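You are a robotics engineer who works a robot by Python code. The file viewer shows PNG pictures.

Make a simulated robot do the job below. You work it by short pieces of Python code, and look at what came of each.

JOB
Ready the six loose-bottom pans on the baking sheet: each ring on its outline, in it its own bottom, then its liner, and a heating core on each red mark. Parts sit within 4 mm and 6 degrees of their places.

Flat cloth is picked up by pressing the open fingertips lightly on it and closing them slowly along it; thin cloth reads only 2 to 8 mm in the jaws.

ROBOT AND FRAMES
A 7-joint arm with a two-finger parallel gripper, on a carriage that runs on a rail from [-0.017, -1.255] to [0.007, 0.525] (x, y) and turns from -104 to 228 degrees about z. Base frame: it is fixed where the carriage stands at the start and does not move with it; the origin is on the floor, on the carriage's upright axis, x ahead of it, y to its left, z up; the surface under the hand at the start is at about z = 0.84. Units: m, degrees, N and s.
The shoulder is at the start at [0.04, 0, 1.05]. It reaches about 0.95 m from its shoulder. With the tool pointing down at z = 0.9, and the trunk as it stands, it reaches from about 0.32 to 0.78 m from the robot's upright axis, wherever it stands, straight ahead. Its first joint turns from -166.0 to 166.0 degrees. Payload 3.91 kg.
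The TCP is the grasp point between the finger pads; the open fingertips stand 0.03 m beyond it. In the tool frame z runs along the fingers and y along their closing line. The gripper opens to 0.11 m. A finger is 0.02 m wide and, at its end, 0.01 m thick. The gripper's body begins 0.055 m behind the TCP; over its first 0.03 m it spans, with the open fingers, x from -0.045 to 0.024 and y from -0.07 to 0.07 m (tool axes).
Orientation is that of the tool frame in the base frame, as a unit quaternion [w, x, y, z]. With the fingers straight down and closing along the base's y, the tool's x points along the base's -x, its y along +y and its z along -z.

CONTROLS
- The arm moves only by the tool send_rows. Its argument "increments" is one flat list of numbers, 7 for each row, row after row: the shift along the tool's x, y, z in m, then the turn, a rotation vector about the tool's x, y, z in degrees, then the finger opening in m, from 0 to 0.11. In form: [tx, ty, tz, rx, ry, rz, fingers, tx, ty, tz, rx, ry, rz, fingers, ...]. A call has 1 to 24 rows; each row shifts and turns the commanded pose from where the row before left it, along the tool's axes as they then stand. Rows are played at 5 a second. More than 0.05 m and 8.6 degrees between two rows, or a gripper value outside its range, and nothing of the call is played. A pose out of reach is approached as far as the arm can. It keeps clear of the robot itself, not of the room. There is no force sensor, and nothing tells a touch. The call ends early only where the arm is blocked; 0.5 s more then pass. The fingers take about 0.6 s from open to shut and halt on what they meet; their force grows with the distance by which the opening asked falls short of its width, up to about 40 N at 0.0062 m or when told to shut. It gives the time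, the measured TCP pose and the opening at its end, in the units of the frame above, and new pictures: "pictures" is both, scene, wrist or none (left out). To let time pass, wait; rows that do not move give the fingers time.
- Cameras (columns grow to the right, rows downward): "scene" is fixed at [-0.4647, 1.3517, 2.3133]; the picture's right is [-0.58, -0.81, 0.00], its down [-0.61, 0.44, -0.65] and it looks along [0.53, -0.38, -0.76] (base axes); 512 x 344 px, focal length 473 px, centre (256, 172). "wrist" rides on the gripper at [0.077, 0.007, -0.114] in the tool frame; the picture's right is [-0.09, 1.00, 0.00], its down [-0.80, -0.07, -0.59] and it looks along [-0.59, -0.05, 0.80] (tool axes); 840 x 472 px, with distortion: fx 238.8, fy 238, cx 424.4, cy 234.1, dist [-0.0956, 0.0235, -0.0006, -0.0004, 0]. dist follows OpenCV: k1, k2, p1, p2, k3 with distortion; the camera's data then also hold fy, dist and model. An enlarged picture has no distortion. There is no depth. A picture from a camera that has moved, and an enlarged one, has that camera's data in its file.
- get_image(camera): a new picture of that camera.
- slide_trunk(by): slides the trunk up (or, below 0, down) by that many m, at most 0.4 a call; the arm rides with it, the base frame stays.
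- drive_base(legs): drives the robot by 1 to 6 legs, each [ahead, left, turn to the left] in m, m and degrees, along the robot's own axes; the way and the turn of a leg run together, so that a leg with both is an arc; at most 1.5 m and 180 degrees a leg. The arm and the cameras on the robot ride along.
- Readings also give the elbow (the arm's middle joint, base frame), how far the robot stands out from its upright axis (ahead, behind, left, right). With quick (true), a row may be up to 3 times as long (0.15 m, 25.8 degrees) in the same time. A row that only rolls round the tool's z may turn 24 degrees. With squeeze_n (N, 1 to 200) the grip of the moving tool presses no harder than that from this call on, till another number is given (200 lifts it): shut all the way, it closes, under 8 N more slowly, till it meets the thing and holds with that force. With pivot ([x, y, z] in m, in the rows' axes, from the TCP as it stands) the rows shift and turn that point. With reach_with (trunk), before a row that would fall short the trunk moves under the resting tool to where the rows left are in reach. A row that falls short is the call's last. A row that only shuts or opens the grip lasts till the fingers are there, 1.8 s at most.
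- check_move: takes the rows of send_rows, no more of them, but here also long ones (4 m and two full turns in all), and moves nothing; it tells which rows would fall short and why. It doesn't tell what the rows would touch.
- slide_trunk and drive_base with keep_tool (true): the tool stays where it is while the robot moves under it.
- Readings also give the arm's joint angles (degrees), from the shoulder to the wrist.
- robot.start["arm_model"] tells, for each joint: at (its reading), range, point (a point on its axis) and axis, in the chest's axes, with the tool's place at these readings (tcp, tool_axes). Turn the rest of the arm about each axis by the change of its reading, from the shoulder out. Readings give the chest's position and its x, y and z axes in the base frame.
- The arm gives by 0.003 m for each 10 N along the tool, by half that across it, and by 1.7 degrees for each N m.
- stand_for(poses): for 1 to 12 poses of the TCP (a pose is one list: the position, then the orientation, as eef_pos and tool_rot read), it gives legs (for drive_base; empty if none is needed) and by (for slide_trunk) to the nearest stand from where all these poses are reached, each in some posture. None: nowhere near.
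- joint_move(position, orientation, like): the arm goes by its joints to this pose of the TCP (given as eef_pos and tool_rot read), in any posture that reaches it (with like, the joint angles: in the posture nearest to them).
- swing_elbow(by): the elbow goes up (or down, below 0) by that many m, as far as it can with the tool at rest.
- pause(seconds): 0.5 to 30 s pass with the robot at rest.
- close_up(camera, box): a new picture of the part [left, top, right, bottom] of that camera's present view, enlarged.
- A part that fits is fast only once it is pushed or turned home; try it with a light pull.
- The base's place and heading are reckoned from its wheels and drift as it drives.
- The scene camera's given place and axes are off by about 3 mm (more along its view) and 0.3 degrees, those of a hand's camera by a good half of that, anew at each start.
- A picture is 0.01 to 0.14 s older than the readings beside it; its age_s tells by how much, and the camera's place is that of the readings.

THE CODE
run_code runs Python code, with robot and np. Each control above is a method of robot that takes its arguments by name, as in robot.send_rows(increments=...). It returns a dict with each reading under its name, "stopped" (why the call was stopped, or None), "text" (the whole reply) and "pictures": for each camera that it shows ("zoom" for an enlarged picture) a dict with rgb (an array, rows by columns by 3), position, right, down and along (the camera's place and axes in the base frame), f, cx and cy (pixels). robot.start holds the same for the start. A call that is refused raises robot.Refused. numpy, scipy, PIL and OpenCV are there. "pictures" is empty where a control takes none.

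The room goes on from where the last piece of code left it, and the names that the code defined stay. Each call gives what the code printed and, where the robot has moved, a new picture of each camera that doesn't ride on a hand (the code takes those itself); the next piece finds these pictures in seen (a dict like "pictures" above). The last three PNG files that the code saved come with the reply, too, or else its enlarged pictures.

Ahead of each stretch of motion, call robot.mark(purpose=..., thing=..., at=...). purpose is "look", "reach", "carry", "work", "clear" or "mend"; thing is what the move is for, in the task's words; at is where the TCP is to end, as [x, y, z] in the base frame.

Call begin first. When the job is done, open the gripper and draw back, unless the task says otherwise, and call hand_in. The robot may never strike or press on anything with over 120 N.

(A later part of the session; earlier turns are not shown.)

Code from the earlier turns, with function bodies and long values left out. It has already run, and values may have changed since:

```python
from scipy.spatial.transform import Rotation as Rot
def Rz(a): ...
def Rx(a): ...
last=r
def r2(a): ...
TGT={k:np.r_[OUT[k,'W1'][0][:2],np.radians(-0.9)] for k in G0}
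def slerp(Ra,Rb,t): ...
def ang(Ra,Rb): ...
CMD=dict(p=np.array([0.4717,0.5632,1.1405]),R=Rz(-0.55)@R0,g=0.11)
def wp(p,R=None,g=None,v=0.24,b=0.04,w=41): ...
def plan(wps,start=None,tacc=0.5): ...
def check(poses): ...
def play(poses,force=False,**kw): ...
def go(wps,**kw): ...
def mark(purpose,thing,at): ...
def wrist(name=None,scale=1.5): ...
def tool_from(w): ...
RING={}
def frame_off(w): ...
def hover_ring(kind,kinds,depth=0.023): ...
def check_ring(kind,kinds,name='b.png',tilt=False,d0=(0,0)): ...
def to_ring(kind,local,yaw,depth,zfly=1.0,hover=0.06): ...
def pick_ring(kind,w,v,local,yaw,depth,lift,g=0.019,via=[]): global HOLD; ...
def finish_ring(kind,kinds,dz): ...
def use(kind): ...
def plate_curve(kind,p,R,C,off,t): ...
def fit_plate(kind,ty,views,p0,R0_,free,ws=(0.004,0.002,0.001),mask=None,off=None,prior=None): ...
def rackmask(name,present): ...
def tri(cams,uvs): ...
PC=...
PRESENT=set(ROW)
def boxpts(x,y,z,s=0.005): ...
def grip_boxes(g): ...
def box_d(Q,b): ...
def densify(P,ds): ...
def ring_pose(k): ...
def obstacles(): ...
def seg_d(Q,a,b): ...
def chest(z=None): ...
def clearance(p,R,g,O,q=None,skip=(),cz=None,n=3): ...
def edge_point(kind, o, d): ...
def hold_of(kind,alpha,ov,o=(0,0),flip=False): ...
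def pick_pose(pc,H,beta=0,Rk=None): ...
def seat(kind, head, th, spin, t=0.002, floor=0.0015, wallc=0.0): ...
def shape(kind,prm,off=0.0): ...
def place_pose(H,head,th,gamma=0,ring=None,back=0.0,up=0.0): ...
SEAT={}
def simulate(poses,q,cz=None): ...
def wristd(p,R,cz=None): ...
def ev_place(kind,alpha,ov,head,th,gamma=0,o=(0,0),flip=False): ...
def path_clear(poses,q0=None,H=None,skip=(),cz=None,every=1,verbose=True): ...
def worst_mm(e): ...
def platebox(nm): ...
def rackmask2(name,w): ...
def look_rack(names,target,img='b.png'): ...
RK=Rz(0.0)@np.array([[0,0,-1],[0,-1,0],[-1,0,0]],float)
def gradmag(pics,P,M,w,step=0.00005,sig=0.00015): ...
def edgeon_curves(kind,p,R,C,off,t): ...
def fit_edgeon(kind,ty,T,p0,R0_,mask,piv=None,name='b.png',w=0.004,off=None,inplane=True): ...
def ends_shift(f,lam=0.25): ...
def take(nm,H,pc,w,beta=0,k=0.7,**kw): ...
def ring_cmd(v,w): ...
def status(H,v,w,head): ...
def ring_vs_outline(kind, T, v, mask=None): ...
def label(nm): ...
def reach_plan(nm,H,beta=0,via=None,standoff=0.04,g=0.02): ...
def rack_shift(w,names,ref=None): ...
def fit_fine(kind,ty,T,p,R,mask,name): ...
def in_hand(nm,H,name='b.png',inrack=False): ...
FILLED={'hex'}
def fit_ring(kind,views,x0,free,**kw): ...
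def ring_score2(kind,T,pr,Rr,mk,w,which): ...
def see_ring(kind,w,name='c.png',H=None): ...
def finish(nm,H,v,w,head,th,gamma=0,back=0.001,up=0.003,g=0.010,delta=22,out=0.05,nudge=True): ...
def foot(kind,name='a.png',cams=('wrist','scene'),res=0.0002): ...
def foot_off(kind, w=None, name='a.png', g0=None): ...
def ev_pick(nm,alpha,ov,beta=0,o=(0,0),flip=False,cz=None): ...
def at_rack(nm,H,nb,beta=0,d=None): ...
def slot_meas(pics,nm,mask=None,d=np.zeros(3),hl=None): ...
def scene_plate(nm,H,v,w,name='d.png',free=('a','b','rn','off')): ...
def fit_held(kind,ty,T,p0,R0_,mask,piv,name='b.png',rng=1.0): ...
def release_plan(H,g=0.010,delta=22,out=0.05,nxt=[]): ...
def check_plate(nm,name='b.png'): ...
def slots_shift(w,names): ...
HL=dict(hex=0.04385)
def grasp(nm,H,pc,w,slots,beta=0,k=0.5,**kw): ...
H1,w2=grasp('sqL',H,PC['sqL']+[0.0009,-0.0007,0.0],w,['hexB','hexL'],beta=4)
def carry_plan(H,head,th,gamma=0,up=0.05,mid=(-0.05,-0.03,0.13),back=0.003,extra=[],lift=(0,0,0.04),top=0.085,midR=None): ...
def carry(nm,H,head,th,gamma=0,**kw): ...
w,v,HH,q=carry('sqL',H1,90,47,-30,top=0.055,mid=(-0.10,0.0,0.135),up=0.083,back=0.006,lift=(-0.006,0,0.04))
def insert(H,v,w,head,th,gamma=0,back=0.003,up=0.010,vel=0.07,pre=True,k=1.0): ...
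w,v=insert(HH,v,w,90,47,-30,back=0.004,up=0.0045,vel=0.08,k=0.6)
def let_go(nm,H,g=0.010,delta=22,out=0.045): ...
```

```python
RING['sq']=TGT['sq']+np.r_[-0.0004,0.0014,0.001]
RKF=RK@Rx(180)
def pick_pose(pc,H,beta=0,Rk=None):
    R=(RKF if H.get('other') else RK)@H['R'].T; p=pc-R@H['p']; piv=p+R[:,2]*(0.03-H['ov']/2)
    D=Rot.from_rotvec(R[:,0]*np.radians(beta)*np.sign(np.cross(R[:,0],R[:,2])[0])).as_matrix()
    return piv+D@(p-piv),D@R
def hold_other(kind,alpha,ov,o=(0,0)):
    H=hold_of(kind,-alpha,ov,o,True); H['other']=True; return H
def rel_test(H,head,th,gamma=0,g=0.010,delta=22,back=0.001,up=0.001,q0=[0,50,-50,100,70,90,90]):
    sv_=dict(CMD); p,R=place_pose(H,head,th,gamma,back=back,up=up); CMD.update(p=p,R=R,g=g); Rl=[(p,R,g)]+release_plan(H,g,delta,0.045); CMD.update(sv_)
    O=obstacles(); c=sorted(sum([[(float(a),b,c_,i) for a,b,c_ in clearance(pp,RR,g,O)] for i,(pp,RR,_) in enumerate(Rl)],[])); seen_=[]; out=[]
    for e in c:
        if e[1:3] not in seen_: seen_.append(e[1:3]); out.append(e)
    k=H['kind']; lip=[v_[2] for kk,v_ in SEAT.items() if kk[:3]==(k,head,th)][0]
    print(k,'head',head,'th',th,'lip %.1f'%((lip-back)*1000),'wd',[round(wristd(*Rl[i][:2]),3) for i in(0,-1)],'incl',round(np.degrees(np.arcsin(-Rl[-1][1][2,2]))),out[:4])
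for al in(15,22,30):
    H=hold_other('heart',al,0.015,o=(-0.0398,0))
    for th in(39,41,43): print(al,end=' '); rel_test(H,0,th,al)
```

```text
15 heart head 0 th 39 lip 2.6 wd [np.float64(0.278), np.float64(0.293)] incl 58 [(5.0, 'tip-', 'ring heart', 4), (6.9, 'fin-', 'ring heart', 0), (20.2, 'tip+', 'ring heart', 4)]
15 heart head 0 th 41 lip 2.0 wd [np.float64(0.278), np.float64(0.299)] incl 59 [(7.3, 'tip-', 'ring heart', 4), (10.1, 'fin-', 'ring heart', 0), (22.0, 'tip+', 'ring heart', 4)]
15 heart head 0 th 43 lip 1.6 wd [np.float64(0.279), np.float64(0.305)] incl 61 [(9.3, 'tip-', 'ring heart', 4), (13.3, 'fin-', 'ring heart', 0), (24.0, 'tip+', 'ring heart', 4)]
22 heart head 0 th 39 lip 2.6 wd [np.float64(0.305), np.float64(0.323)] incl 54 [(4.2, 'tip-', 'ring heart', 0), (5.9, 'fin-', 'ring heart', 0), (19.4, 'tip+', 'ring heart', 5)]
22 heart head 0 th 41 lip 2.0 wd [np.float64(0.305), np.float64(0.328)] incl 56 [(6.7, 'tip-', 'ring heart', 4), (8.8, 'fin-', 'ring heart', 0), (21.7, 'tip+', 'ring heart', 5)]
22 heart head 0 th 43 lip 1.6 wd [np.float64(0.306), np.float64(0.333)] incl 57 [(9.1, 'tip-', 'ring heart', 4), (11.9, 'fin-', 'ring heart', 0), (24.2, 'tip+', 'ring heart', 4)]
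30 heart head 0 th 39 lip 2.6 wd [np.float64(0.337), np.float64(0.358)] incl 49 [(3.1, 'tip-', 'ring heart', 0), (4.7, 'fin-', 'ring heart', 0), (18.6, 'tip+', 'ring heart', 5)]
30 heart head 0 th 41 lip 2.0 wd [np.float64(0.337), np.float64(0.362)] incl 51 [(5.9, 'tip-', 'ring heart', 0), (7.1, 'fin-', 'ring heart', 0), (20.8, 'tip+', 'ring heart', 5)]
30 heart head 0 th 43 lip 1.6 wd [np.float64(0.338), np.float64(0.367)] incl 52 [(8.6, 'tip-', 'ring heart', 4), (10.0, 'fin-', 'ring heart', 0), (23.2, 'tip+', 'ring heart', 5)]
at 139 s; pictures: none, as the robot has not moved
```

```python
H=hold_other('heart',25,0.015,o=(-0.0398,0)); pp,pR=pick_pose(PC['heartB'],H)
def std_via(pR,z=1.06): 
    p0=CMD['p']; return [wp([p0[0]+0.01,p0[1]+0.03,max(z,p0[2]+0.03)],slerp(CMD['R'],pR,0.12),b=0.05),wp([0.58,0.56,z+0.01],slerp(CMD['R'],pR,0.7),b=0.08)]
A,pp=reach_plan('heartB',H,via=std_via(pR)); Q=path_clear(A); print(check(A))
sv_=dict(CMD); CMD.update(p=pp,R=pR,g=0.001); PRESENT.discard('heartB')
C_=carry_plan(H,0,40,25,top=0.06,mid=(-0.04,-0.01,0.125),up=0.052,back=0.003); Q2=path_clear(C_,Q[-1],H=H)
CMD.update(p=C_[-1][0],R=C_[-1][1]); D_=plan([wp(*place_pose(H,0,40,25,back=0.001,up=0.001))]); CMD.update(p=D_[-1][0],R=D_[-1][1]); D_+=release_plan(H,0.01,25); Q3=path_clear(D_,Q2[-1])
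CMD.update(sv_); PRESENT.add('heartB')
print(check(A[::3]+[A[-1],(pp,pR,0.02)]+C_[::3]+[C_[-1]]+D_[3::2]))
```

```text
rows 16 ik err 0.0 q end [-26.  61. -42.  67.  64.  75.  65.] q min [-29.  36. -59.  67.  63.  71.  62.] max [  4.  61. -42. 117.  85.  78.  80.] max step 9.0
   [((26.9, 15), ('tip+', 'heartB')), ((26.9, 15), ('tip-', 'heartB')), ((30.3, 15), ('tip+', 'medL')), ((32.2, 15), ('motor', 'card')), ((32.2, 15), ('tip-', 'heartL')), ((36.3, 15), ('flange', 'card')), ((40.1, 14), ('body', 'card'))]
every row is in reach
rows 19 ik err 0.0 q end [ 19.  43. -47. 144.  91.  84. -66.] q min [-34.  20. -55.  67.  61.  51. -66.] max [ 19.  63. -41. 145.  91.  84.  66.] max step 15.0
   [((0.8, 1), ('plate', 'rack')), ((7.9, 18), ('plate', 'ring heart')), ((11.3, 5), ('plate', 'heartL')), ((29.7, 0), ('tip+', 'medL')), ((29.7, 0), ('tip-', 'heartL')), ((32.0, 0), ('fin+', 'medL')), ((33.4, 0), ('fin-', 'heartL'))]
rows 11 ik err 0.0 q end [  8.  42. -56. 136.  76.  71. -38.] q min [  7.  42. -56. 136.  76.  70. -72.] max [ 23.  53. -41. 143.  97.  86. -38.] max step 9.0
   [((5.2, 4), ('tip-', 'ring heart')), ((7.2, 4), ('fin-', 'ring heart')), ((18.6, 3), ('tip+', 'ring heart')), ((22.1, 3), ('fin+', 'ring heart')), ((30.0, 5), ('tip-', 'table')), ((39.5, 7), ('tip+', 'table')), ((41.1, 3), ('body', 'table'))]
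every row is in reach
at 139 s; pictures: scene
```

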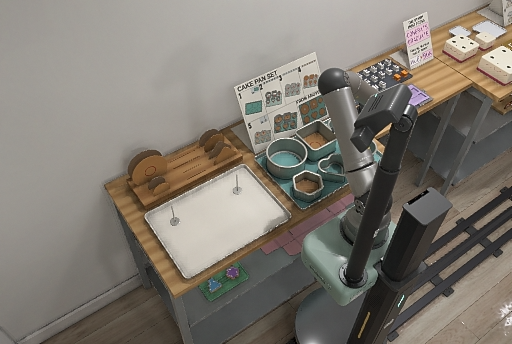

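```python
H=hold_other('heart',28,0.015,o=(-0.0398,0)); pp,pR=pick_pose(PC['heartB'],H)
A,pp=reach_plan('heartB',H,via=std_via(pR)); Q=path_clear(A)
mark('reach',label('heartB'),pp); play(A)
w=wrist(); d=slots_shift(w,['hexB','hexL','sqB','sqL'])
w,f,d=at_rack('heartB',H,[],d=d)
```

```text
rows 16 ik err 0.0 q end [-24.  61. -41.  67.  66.  76.  63.] q min [-28.  36. -59.  67.  65.  72.  60.] max [  4.  61. -41. 117.  85.  78.  80.] max step 9.0
   [((25.4, 15), ('motor', 'card')), ((26.9, 15), ('tip+', 'heartB')), ((26.9, 15), ('tip-', 'heartB')), ((29.3, 15), ('flange', 'card')), ((29.8, 15), ('tip+', 'medL')), ((31.7, 15), ('body', 'card')), ((35.1, 14), ('tip-', 'heartL'))]
t 143.2 pos [0.7011 0.6558 0.9954] err mm [-1.3 -0.9  0.3] rot err [-0.08 -0.04 -0.18] open 0.0202 q [-24.0, 60.3, -40.3, 68.0, 65.8, 75.7, 62.4] chest z 1.1393 stopped None
[('hexB', -1, [1.3, -44.4]), ('hexB', 1, [1.5, 42.7]), ('hexL', -1, [1.2, -44.3]), ('hexL', 1, [1.3, 42.7]), ('sqB', -1, [1.3, -64.3]), ('sqL', -1, [0.8, -64.3])]
slots [ 1.2  -0.04 -1.34] 0.4
edge-on [ 1.96 -0.04 -1.34] [ 0.   -0.06 -0.01] [(np.float64(0.6), 52), (np.float64(-0.5), 20)] 0.038 166 with ends [ 1.95 -0.59 -1.24] frame [1.3 0.6 0.7]
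at 143 s; pictures: scene, a.png, b.png
```

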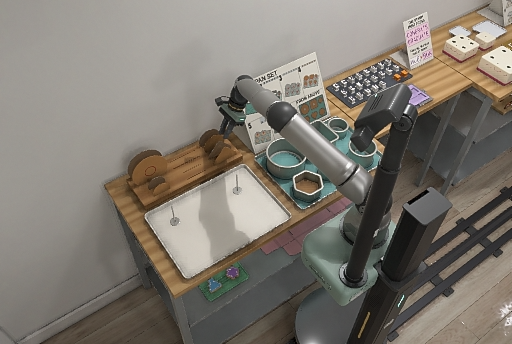

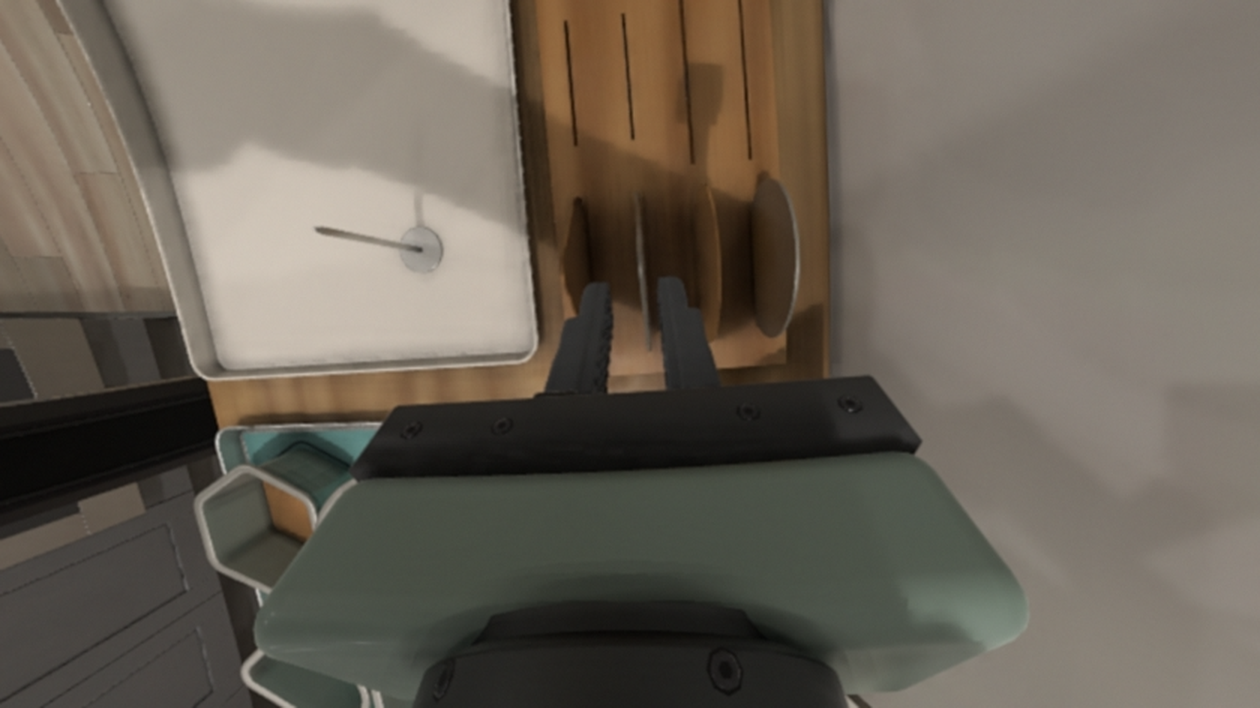

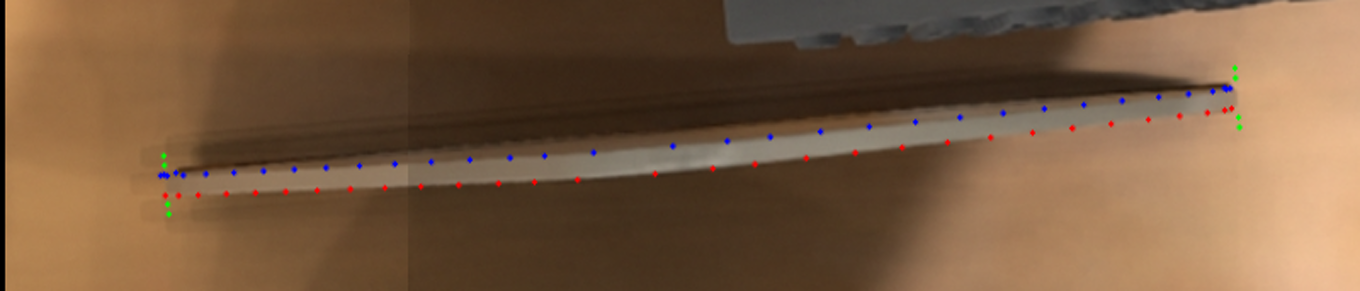

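```python
HL['sq']=0.0635
def grasp(nm,H,pc,w,slots,beta=0,k=0.5,nb=None,**kw):
    def ref(w):
        a=[slots_shift(w,slots)] if slots else []
        return np.mean([x for x in a if x is not None]+(rack_shift(w,nb) if nb else []),axis=0)
    d0=ref(w)
    take(nm,H,pc,w,beta,k=k,**kw); assert -0.002<last['opening']<0.003
    w2=wrist(); p,R=tool_from(w2); H1=dict(H); d1=ref(w2); pcn=pc+(d1-d0)
    piv=p+R[:,2]*(0.03-H['ov']/2); D=Rot.from_rotvec(R[:,0]*np.radians(beta)*np.sign(np.cross(R[:,0],R[:,2])[0])).as_matrix()
    sh=R.T@(piv+D@(pcn-piv)-p)-H['p']; print('in tool',(sh*1000).round(1))
    H1['p']=H['p']+sh*[1,0,1]; H1['ov']=H['ov']-sh[2]
    return H1,w2
H1,w2=grasp('heartB',H,PC['heartB']+[0.00195,-0.0006,-0.0012],w,['hexB','hexL','sqB','sqL'],nb=['medB'])
PRESENT.discard('heartB')
w,v,HH,q=carry('heartB',H1,0,40,28,top=0.06,mid=(-0.015,0.0,0.135),up=0.053,back=0.003)
```

```text
[('hexB', -1, [1.3, -44.4]), ('hexB', 1, [1.5, 42.7]), ('hexL', -1, [1.2, -44.3]), ('hexL', 1, [1.3, 42.7]), ('sqB', -1, [1.3, -64.3]), ('sqL', -1, [0.8, -64.3])]
slots [ 1.23 -0.3  -1.04] 0.32
medB [ 0.  -0.  -1.3] 0.039 99
t 144.4 pos [0.7039 0.6741 0.9586] err mm [-1.2 -1.1 -0.3] rot err [-0.08 -0.04 -0.18] open 0.0202 q [-24.9, 63.7, -39.4, 67.1, 68.0, 73.1, 62.2] chest z 1.1398 stopped None
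t 144.9 pos [0.7042 0.6742 0.9585] err mm [-0.9 -1.  -0.4] rot err [-0.08 -0.08 -0.02] open 0.0006 q [-24.9, 63.8, -39.4, 67.1, 68.0, 73.0, 62.2] chest z 1.1398 stopped None
[('hexB', -1, [0.8, -45.6]), ('hexL', -1, [0.9, -45.5]), ('sqB', -1, [1.1, -65.6]), ('sqL', -1, [0.7, -65.5])]
slots [ 0.86 -1.87  0.08] 0.24
medB [ 0.7 -1.6 -2.3] 0.09 78
in tool [ 0.7  1.  -0.3]
rows 20 ik err 0.0 q end [ 20.  44. -46. 141.  88.  86. -65.] q min [-31.  22. -54.  66.  63.  55. -65.] max [ 20.  63. -40. 143.  88.  86.  67.] max step 13.0
   [((2.0, 1), ('plate', 'rack')), ((8.6, 19), ('plate', 'ring heart')), ((27.6, 0), ('tip+', 'medL')), ((29.3, 0), ('fin+', 'medL')), ((29.8, 0), ('flange', 'card')), ((30.4, 6), ('plate', 'heartL')), ((31.9, 0), ('motor', 'card'))]
t 149.4 pos [0.3246 0.3416 0.9691] err mm [-1.5 -1.4 -1. ] rot err [ 0.02 -0.01 -0.01] open 0.0006 q [20.9, 44.7, -46.1, 141.4, 88.5, 86.0, -65.3] chest z 1.1402 stopped None
in hand: tilt [-0.02  0.    0.02] shift [0.42 0.06 0.1 ] [(0.45, 39), None] 0.062 100
ring [0.2 0.4 0.6] 0.09 0.075 206 frame [1.2 0.1 0. ] [(3275, [0.2, 0.4, 0.6]), (2855, [-0.5, 0.7, 0.8]), (2223, [1.3, -0.3, 0.0]), (3275, [0.2, 0.4, 0.6])]
scene: ring shift [0.9 1.2 0. ] 0.31 260 plate tool x -0.5 z 0.9 spin 0.11 size -0.56 0.1 138
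at 149 s; pictures: scene, b.png, c.png, a.png
```

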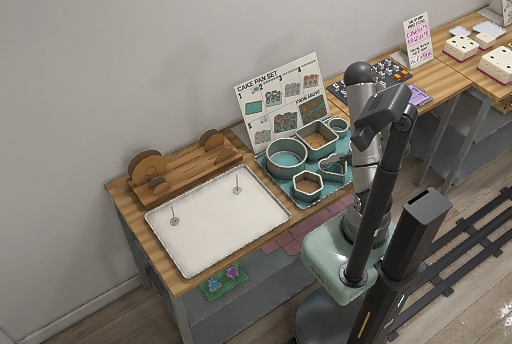

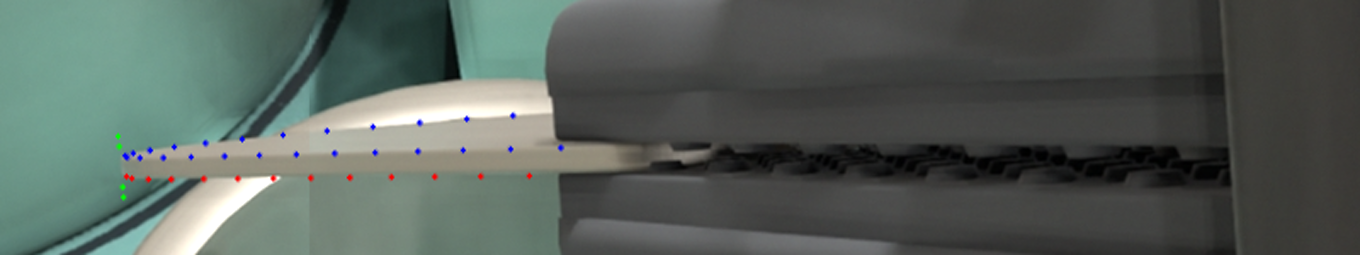

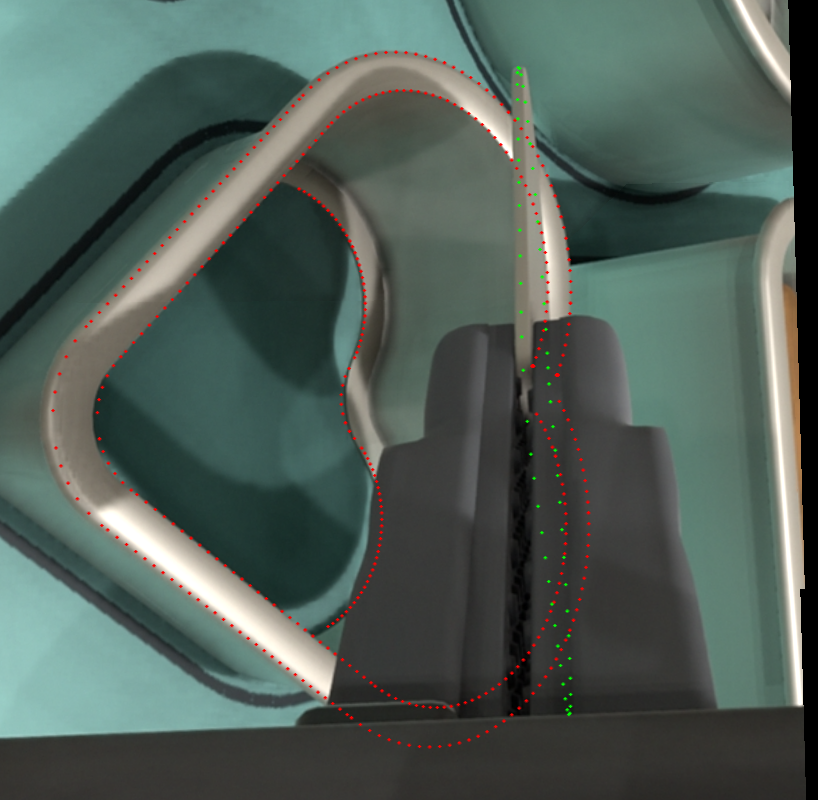

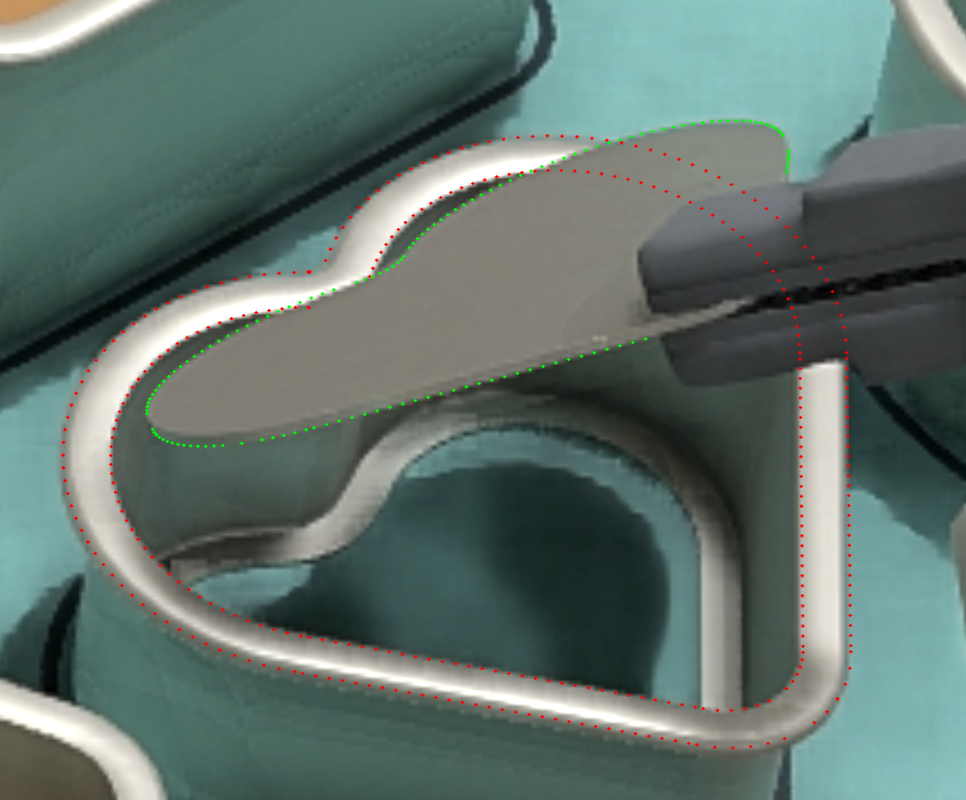

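```python
w,v=insert(HH,v,w,0,40,28,back=0.003,up=0.008,vel=0.07,k=0.75)
```

```text
move [  0.9   0.  -44.7]
t 150.6 pos [0.3281 0.3438 0.9256] err mm [1.1 0.8 0.2] rot err [ 0.04 -0.02 -0.12] open 0.0006 q [23.3, 52.4, -41.3, 139.6, 93.7, 87.2, -70.3] chest z 1.1393 stopped None
ring [-0.7  1.6  0.1] -0.07 0.091 268 frame [ 1.  -0.8  0. ] [(4499, [-0.7, 1.6, 0.1]), (4501, [-0.7, 1.6, 0.1]), (4499, [-0.7, 1.6, 0.1]), (4501, [-0.7, 1.6, 0.1])]
ring in command frame [0.3 0.8 0.2]
low edge: height 10.0, on lip by 0.9 | wall gap 0.7 | lateral -0.3 | finger-rim 13.5 | tilt 39.8
at 151 s; pictures: scene, c.png
```

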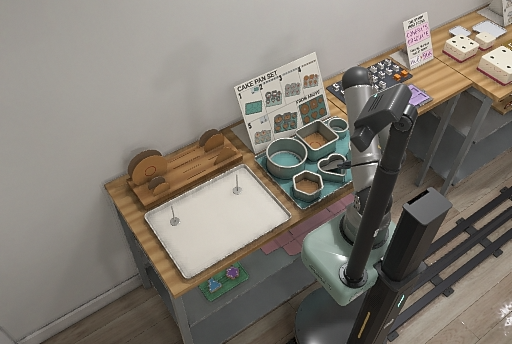

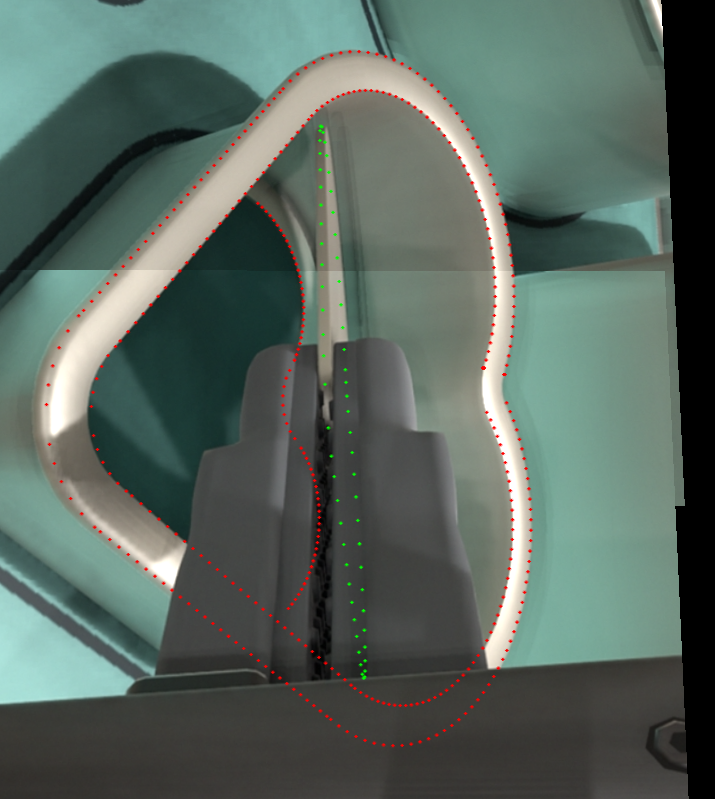

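```python
w,v=insert(HH,v,w,0,40,28,back=0.0012,up=0.0008,vel=0.04,pre=False)
```

```text
move [ 1.2  0.4 -7.5]
t 151.4 pos [0.3298 0.3442 0.9179] err mm [ 1.6  0.8 -0. ] rot err [-0.1  -0.18  0.22] open 0.0006 q [23.7, 53.7, -40.4, 139.1, 94.7, 87.2, -70.9] chest z 1.1393 stopped None
ring [0.9 0.5 0.2] 0.0 0.095 246 frame [-0.4  0.2  0.7] [(4194, [1.0, 0.5, 0.2]), (4223, [0.9, 0.5, 0.2]), (4196, [0.9, 0.5, 0.2]), (4187, [1.0, 0.5, 0.2])]
ring in command frame [0.5 0.7 1. ]
low edge: height 1.6, on lip by 2.0 | wall gap 0.4 | lateral 0.2 | finger-rim 7.4 | tilt 39.9
at 151 s; pictures: scene, c.png
```

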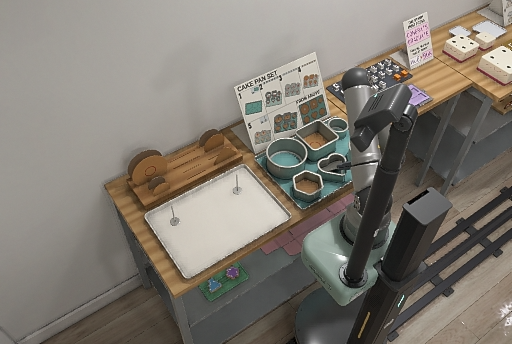

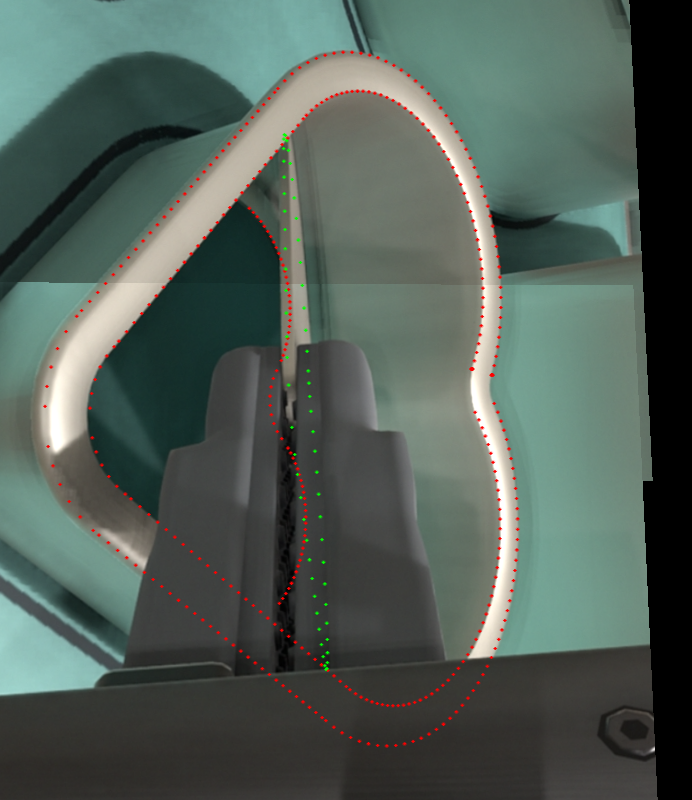

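```python
def let_go(nm,H,g=0.010,delta=22,out=0.045,g0=None):
    Rl=release_plan(H,g,delta,out); R00=CMD['R']
    if g0: Rl=[(p,R,g0 if ang(R,R00)<7 else g) for p,R,_ in Rl]
    path_clear(Rl); mark('clear',label(nm),Rl[-1][0]); play([(CMD['p'],CMD['R'],g0 or g)]+Rl); FILLED.add(nm[:-1]); return check_plate(nm)
o=let_go('heartB',HH,0.0105,25,g0=0.007)
```

```text
rows 7 ik err 0.0 q end [ 10.  44. -54. 134.  75.  74. -38.] q min [  9.  44. -54. 134.  75.  73. -69.] max [ 23.  53. -41. 139.  94.  86. -38.] max step 9.0
   [((4.6, 3), ('tip-', 'ring heart')), ((6.9, 0), ('fin-', 'ring heart')), ((19.6, 4), ('tip+', 'ring heart')), ((23.3, 0), ('fin+', 'ring heart')), ((29.2, 2), ('tip-', 'table')), ((36.2, 3), ('motor', 'ring med')), ((62.9, 6), ('tip+', 'ring med'))]
t 153.7 pos [0.3173 0.3235 0.9573] err mm [0.3 1.  1.6] rot err [-0.04  0.06  0.16] open 0.0107 q [9.8, 44.4, -54.3, 134.4, 75.3, 73.9, -37.9] chest z 1.1418 stopped None
ring [ 1.6  0.7 -1.3] -0.25 0.127 274 frame [-0.4  0.1  0.5] [(4464, [1.7, 0.7, -1.3]), (4207, [1.3, 0.4, -0.8]), (4501, [1.6, 0.7, -1.3]), (4353, [1.4, 0.5, -0.9])]
vs outline None turn -0.41
scene ring vs TGT [1.5 1.1] 0.21 293
at 154 s; pictures: scene, b.png
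```

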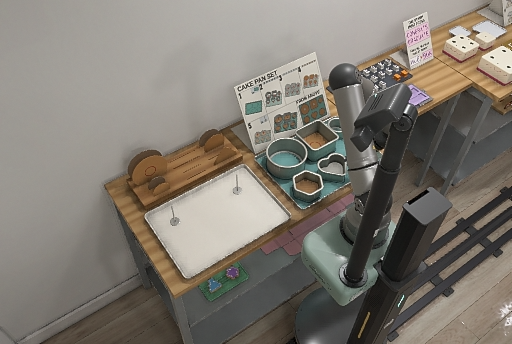

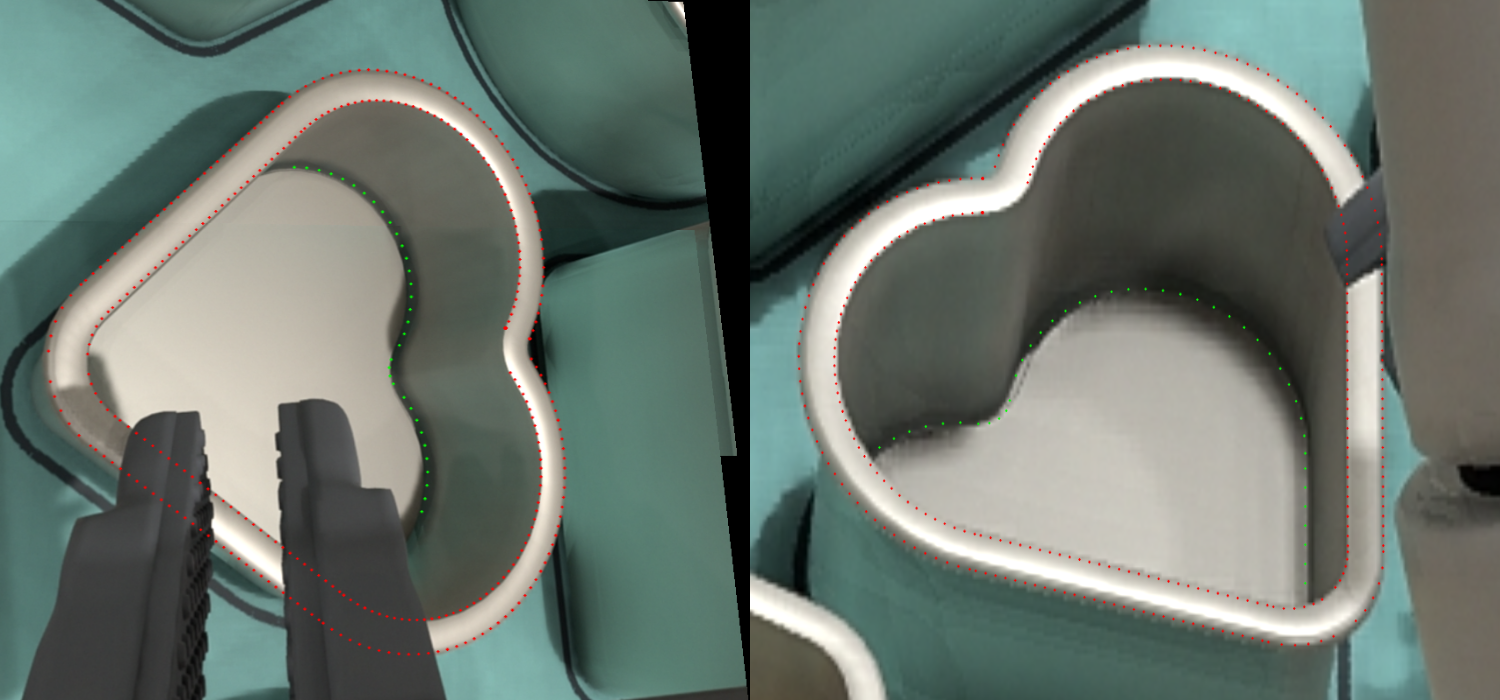

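```python
w,v,d=foot_off('heart'); o=foot('heart')
```

```text
ring [ 1.7  0.7 -1.3] -0.27 0.128 275 frame [-0.4  0.1  0.5] [(4410, [1.7, 0.7, -1.3]), (4241, [1.3, 0.4, -0.7]), (4435, [1.7, 0.7, -1.3]), (4376, [1.5, 0.5, -1.0])]
sheet [-0.18 -0.29 -0.97] -0.03 med 0.06 [('big', 24), ('sq', 0), ('hex', 55), ('heart', 27)]
heart vs sheet [2.11 1.69] z -0.3 vs own outline (array([0.00204015, 0.0015528 ]), 17)
at 154 s; pictures: b.png, a.png
```

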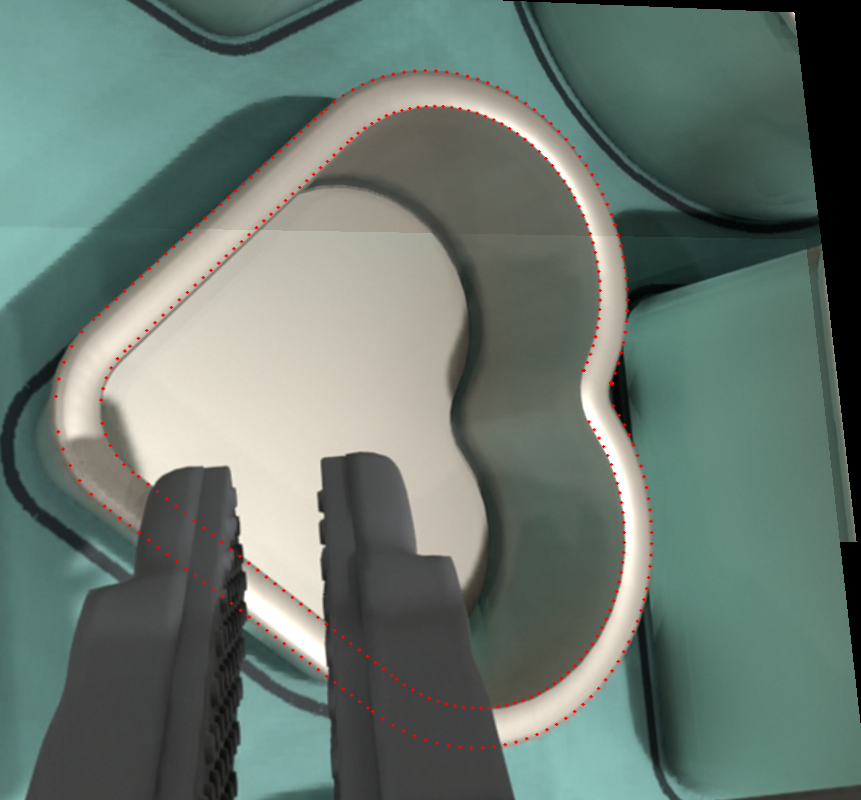

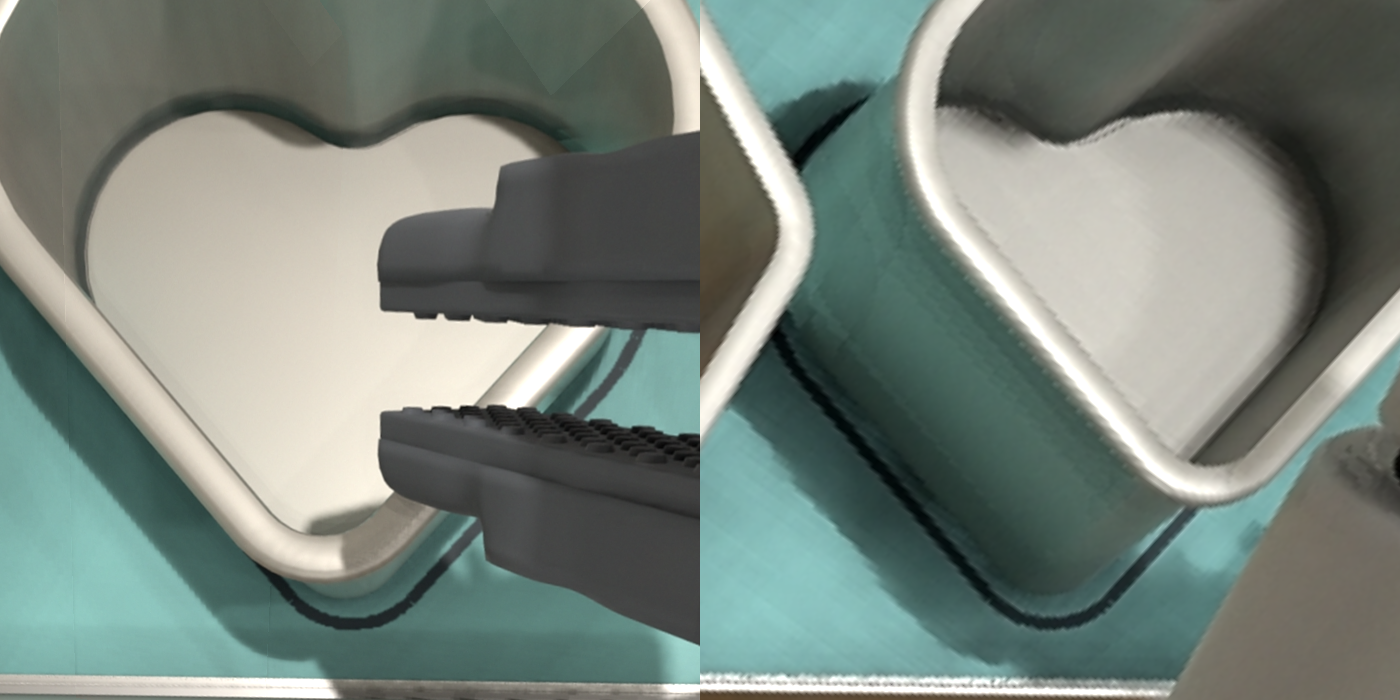

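```python
RING['heart']=TGT['heart']+np.r_[0.0021,0.0016,np.radians(-0.4)]
pp,pR=pick_pose(PC['heartL'],H)
A,pp=reach_plan('heartL',H,via=[wp(CMD['p']+[0.02,0.02,0.075],slerp(CMD['R'],pR,0.15),b=0.05)]); Q=path_clear(A)
mark('reach',label('heartL'),pp); play(A)
w=wrist(); d=slots_shift(w,['hexB','hexL','sqB','sqL'])
w,f,d=at_rack('heartL',H,[],d=d)
```

```text
rows 14 ik err 0.0 q end [-31.  58. -48.  79.  72.  76.  56.] q min [-34.  32. -63.  79.  66.  68. -36.] max [  9.  58. -48. 134.  74.  77.  56.] max step 11.0
   [((26.9, 13), ('tip+', 'heartL')), ((26.9, 13), ('tip-', 'heartL')), ((35.9, 0), ('tip-', 'ring heart')), ((43.5, 0), ('tip+', 'ring heart')), ((51.6, 13), ('motor', 'card')), ((53.7, 13), ('body', 'card')), ((55.9, 13), ('fin+', 'heartL'))]
t 157.5 pos [0.6627 0.6543 0.9935] err mm [ 0.5 -2.4 -1.6] rot err [ 0.07 -0.28  0.1 ] open 0.0204 q [-31.4, 58.6, -48.8, 79.9, 72.3, 76.8, 54.8] chest z 1.1398 stopped None
[('hexB', -1, [-0.0, -44.6]), ('hexB', 1, [-0.0, 42.3]), ('hexL', -1, [-0.3, -44.6]), ('sqB', -1, [-0.6, -64.5]), ('sqL', -1, [-0.7, -64.5])]
slots [-0.12 -0.38 -1.32] 0.4
edge-on [ 0.58 -0.38 -1.32] [ 0.   -0.09  0.04] [(np.float64(0.35), 48), (np.float64(-0.1), 6)] 0.035 178 with ends [ 0.58 -0.71 -1.28] frame [2.2 2.4 2.8]
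at 158 s; pictures: scene, a.png, b.png
```

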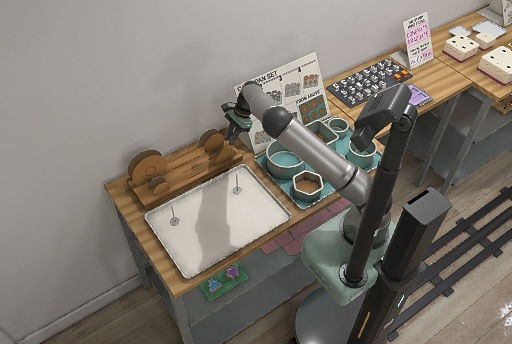

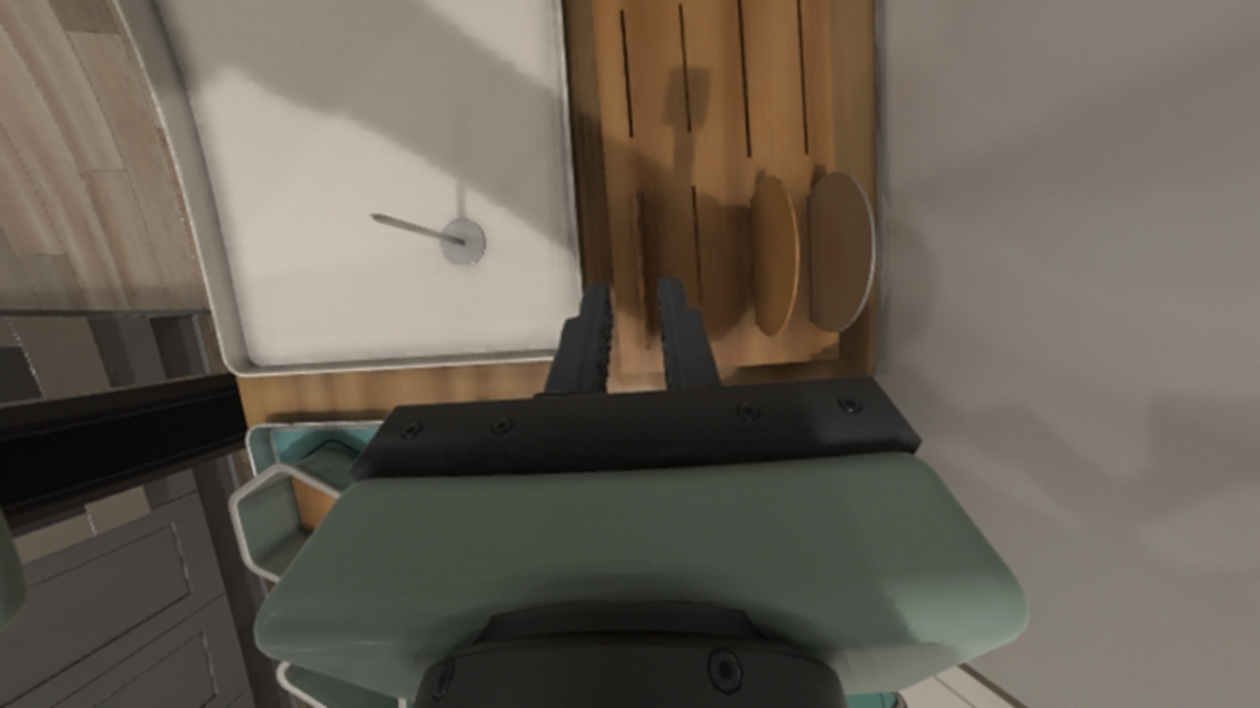

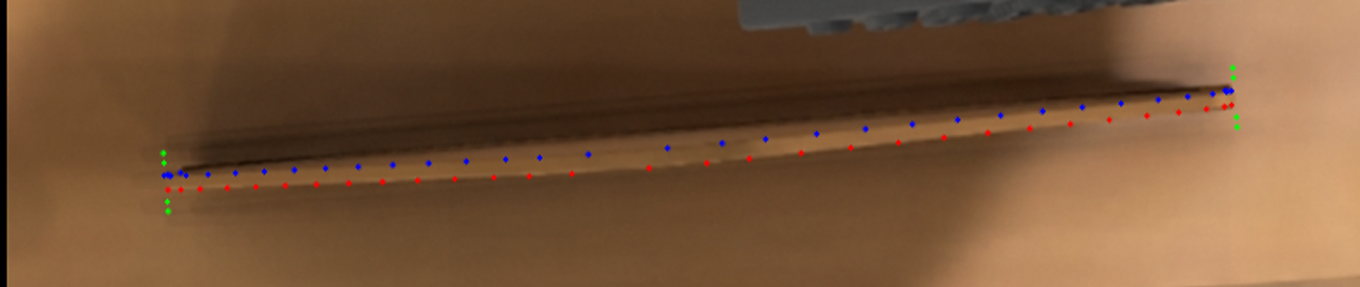

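```python
H1,w2=grasp('heartL',H,PC['heartL']+[0.0006,-0.0007,-0.0013],w,['hexB','hexL','sqB','sqL'],nb=['medB','medL'])
PRESENT.discard('heartL')
w,v,HH,q=carry('heartL',H1,0,40,28,top=0.05,mid=(-0.04,-0.02,0.125),up=0.055,back=0.004)
```

```text
[('hexB', -1, [-0.0, -44.6]), ('hexB', 1, [-0.0, 42.3]), ('hexL', -1, [-0.3, -44.6]), ('sqB', -1, [-0.6, -64.5]), ('sqL', -1, [-0.7, -64.5])]
slots [-0.12 -0.38 -1.33] 0.4
medB [ 0.  -0.3 -0.3] 0.055 117
medL [ 0.3 -0.2 -0.6] 0.051 117
t 158.8 pos [0.6637 0.6761 0.958 ] err mm [-0.2  0.1 -1.8] rot err [ 0.07 -0.28  0.1 ] open 0.0204 q [-32.0, 61.3, -46.4, 79.4, 74.1, 73.6, 54.9] chest z 1.1398 stopped None
t 159.3 pos [0.664  0.6765 0.9579] err mm [ 0.1  0.5 -1.9] rot err [ 0.07 -0.28  0.1 ] open 0.0003 q [-32.0, 61.3, -46.4, 79.3, 74.1, 73.6, 54.9] chest z 1.1398 stopped None
[('hexB', -1, [1.3, -45.1]), ('hexL', -1, [1.1, -45.2]), ('sqB', -1, [0.9, -65.1]), ('sqL', -1, [0.8, -65.1])]
slots [ 1.16 -1.23 -0.54] 0.23
medB [ 0.2 -1.  -0.9] 0.059 77
medL [ 1.8 -0.9 -0.3] 0.019 76
in tool [-0.6 -0.   0.1]
rows 18 ik err 0.0 q end [ 16.  47. -51. 142.  90.  90. -64.] q min [-39.  26. -60.  79.  67.  60. -64.] max [ 16.  61. -47. 143.  90.  90.  58.] max step 14.0
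   [((1.1, 1), ('plate', 'rack')), ((10.7, 17), ('plate', 'ring heart')), ((30.9, 12), ('plate', 'ring big')), ((32.8, 12), ('plate', 'ring sq')), ((34.8, 17), ('plate', 'ring med')), ((43.5, 17), ('plate', 'ring hex')), ((53.7, 0), ('motor', 'card'))]
t 163.4 pos [0.3281 0.3444 0.9707] err mm [ 1.9 -0.6 -1.9] rot err [0.09 0.02 0.1 ] open 0.0003 q [16.3, 47.1, -50.7, 141.6, 89.9, 90.0, -64.5] chest z 1.1398 stopped None
in hand: tilt [-0.05 -0.   -0.04] shift [0.29 0.11 0.07] [(0.3, 118), None] 0.066 102
ring [-0.9  0.5 -1.8] -0.13 0.104 175 frame [-1.1  0.8  2.6] [(2689, [-0.9, 0.5, -1.8]), (2684, [-0.9, 0.6, -1.8]), (2259, [-0.5, 0.1, -1.6]), (2665, [-0.9, 0.6, -1.8])]
scene: ring shift [-1.5  2.7  0. ] 0.22 253 plate tool x 0.9 z 1.4 spin -3.33 size -1.15 0.17 143
at 163 s; pictures: scene, b.png, c.png, a.png
```

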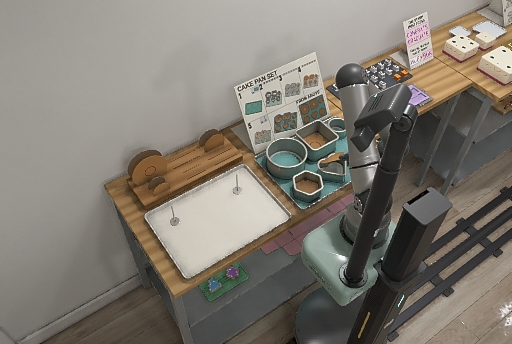

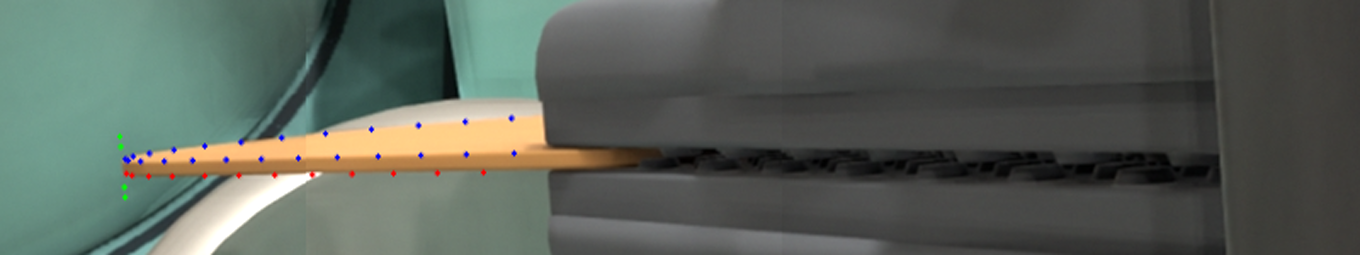

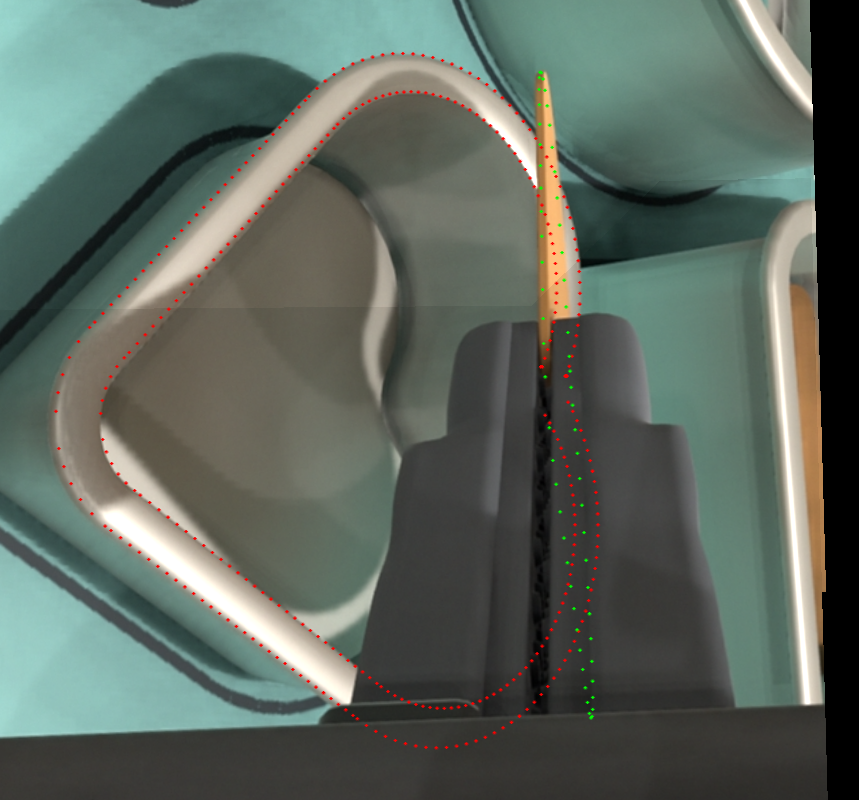

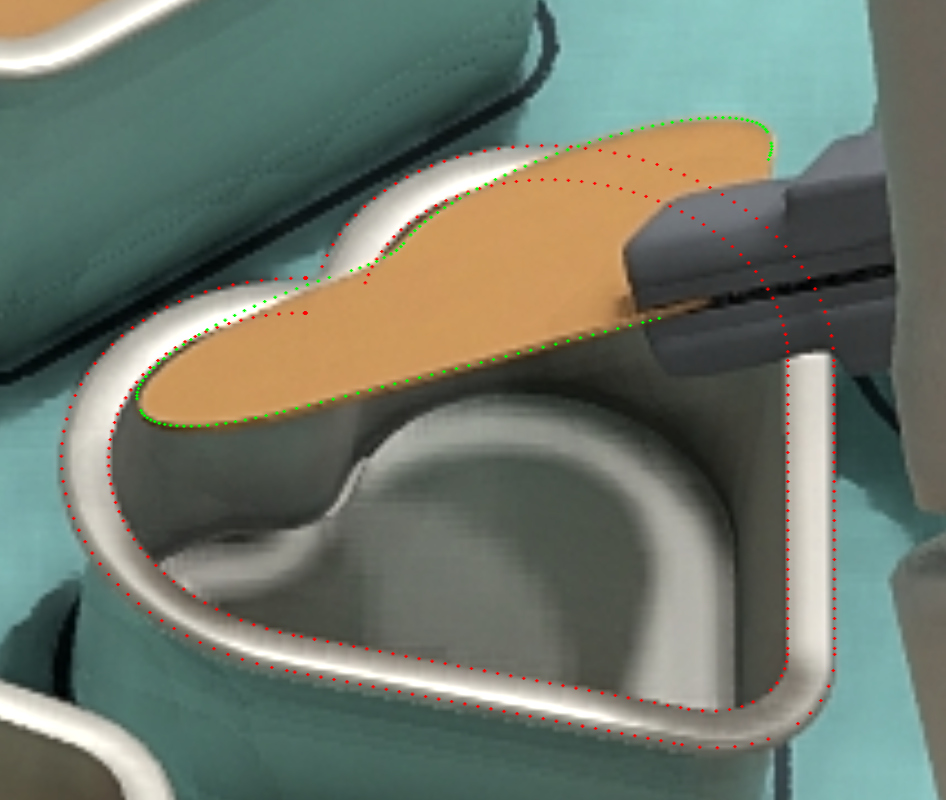

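```python
w,v=insert(HH,v,w,0,40,28,back=0.003,up=0.0045,vel=0.07,k=0.7)
```

```text
move [ -0.6   0.8 -50.1]
t 164.7 pos [0.3283 0.3471 0.9202] err mm [ 2.8  1.3 -2.4] rot err [ 0.   -0.02  0.03] open 0.0003 q [19.9, 56.0, -44.4, 139.9, 96.2, 91.4, -70.6] chest z 1.1403 stopped None
ring [-0.3  0.8 -0.6] 0.28 0.083 241 frame [-1.7 -0.2  3.1] [(4084, [-0.2, 0.8, -0.6]), (4078, [-0.5, 0.8, -0.5]), (4078, [-0.3, 0.8, -0.5]), (4087, [-0.3, 0.8, -0.6])]
ring in command frame [-2.   0.7  2.5]
low edge: height 4.1, on lip by 1.0 | wall gap 0.8 | lateral 0.2 | finger-rim 9.9 | tilt 39.9
at 165 s; pictures: scene, c.png
```

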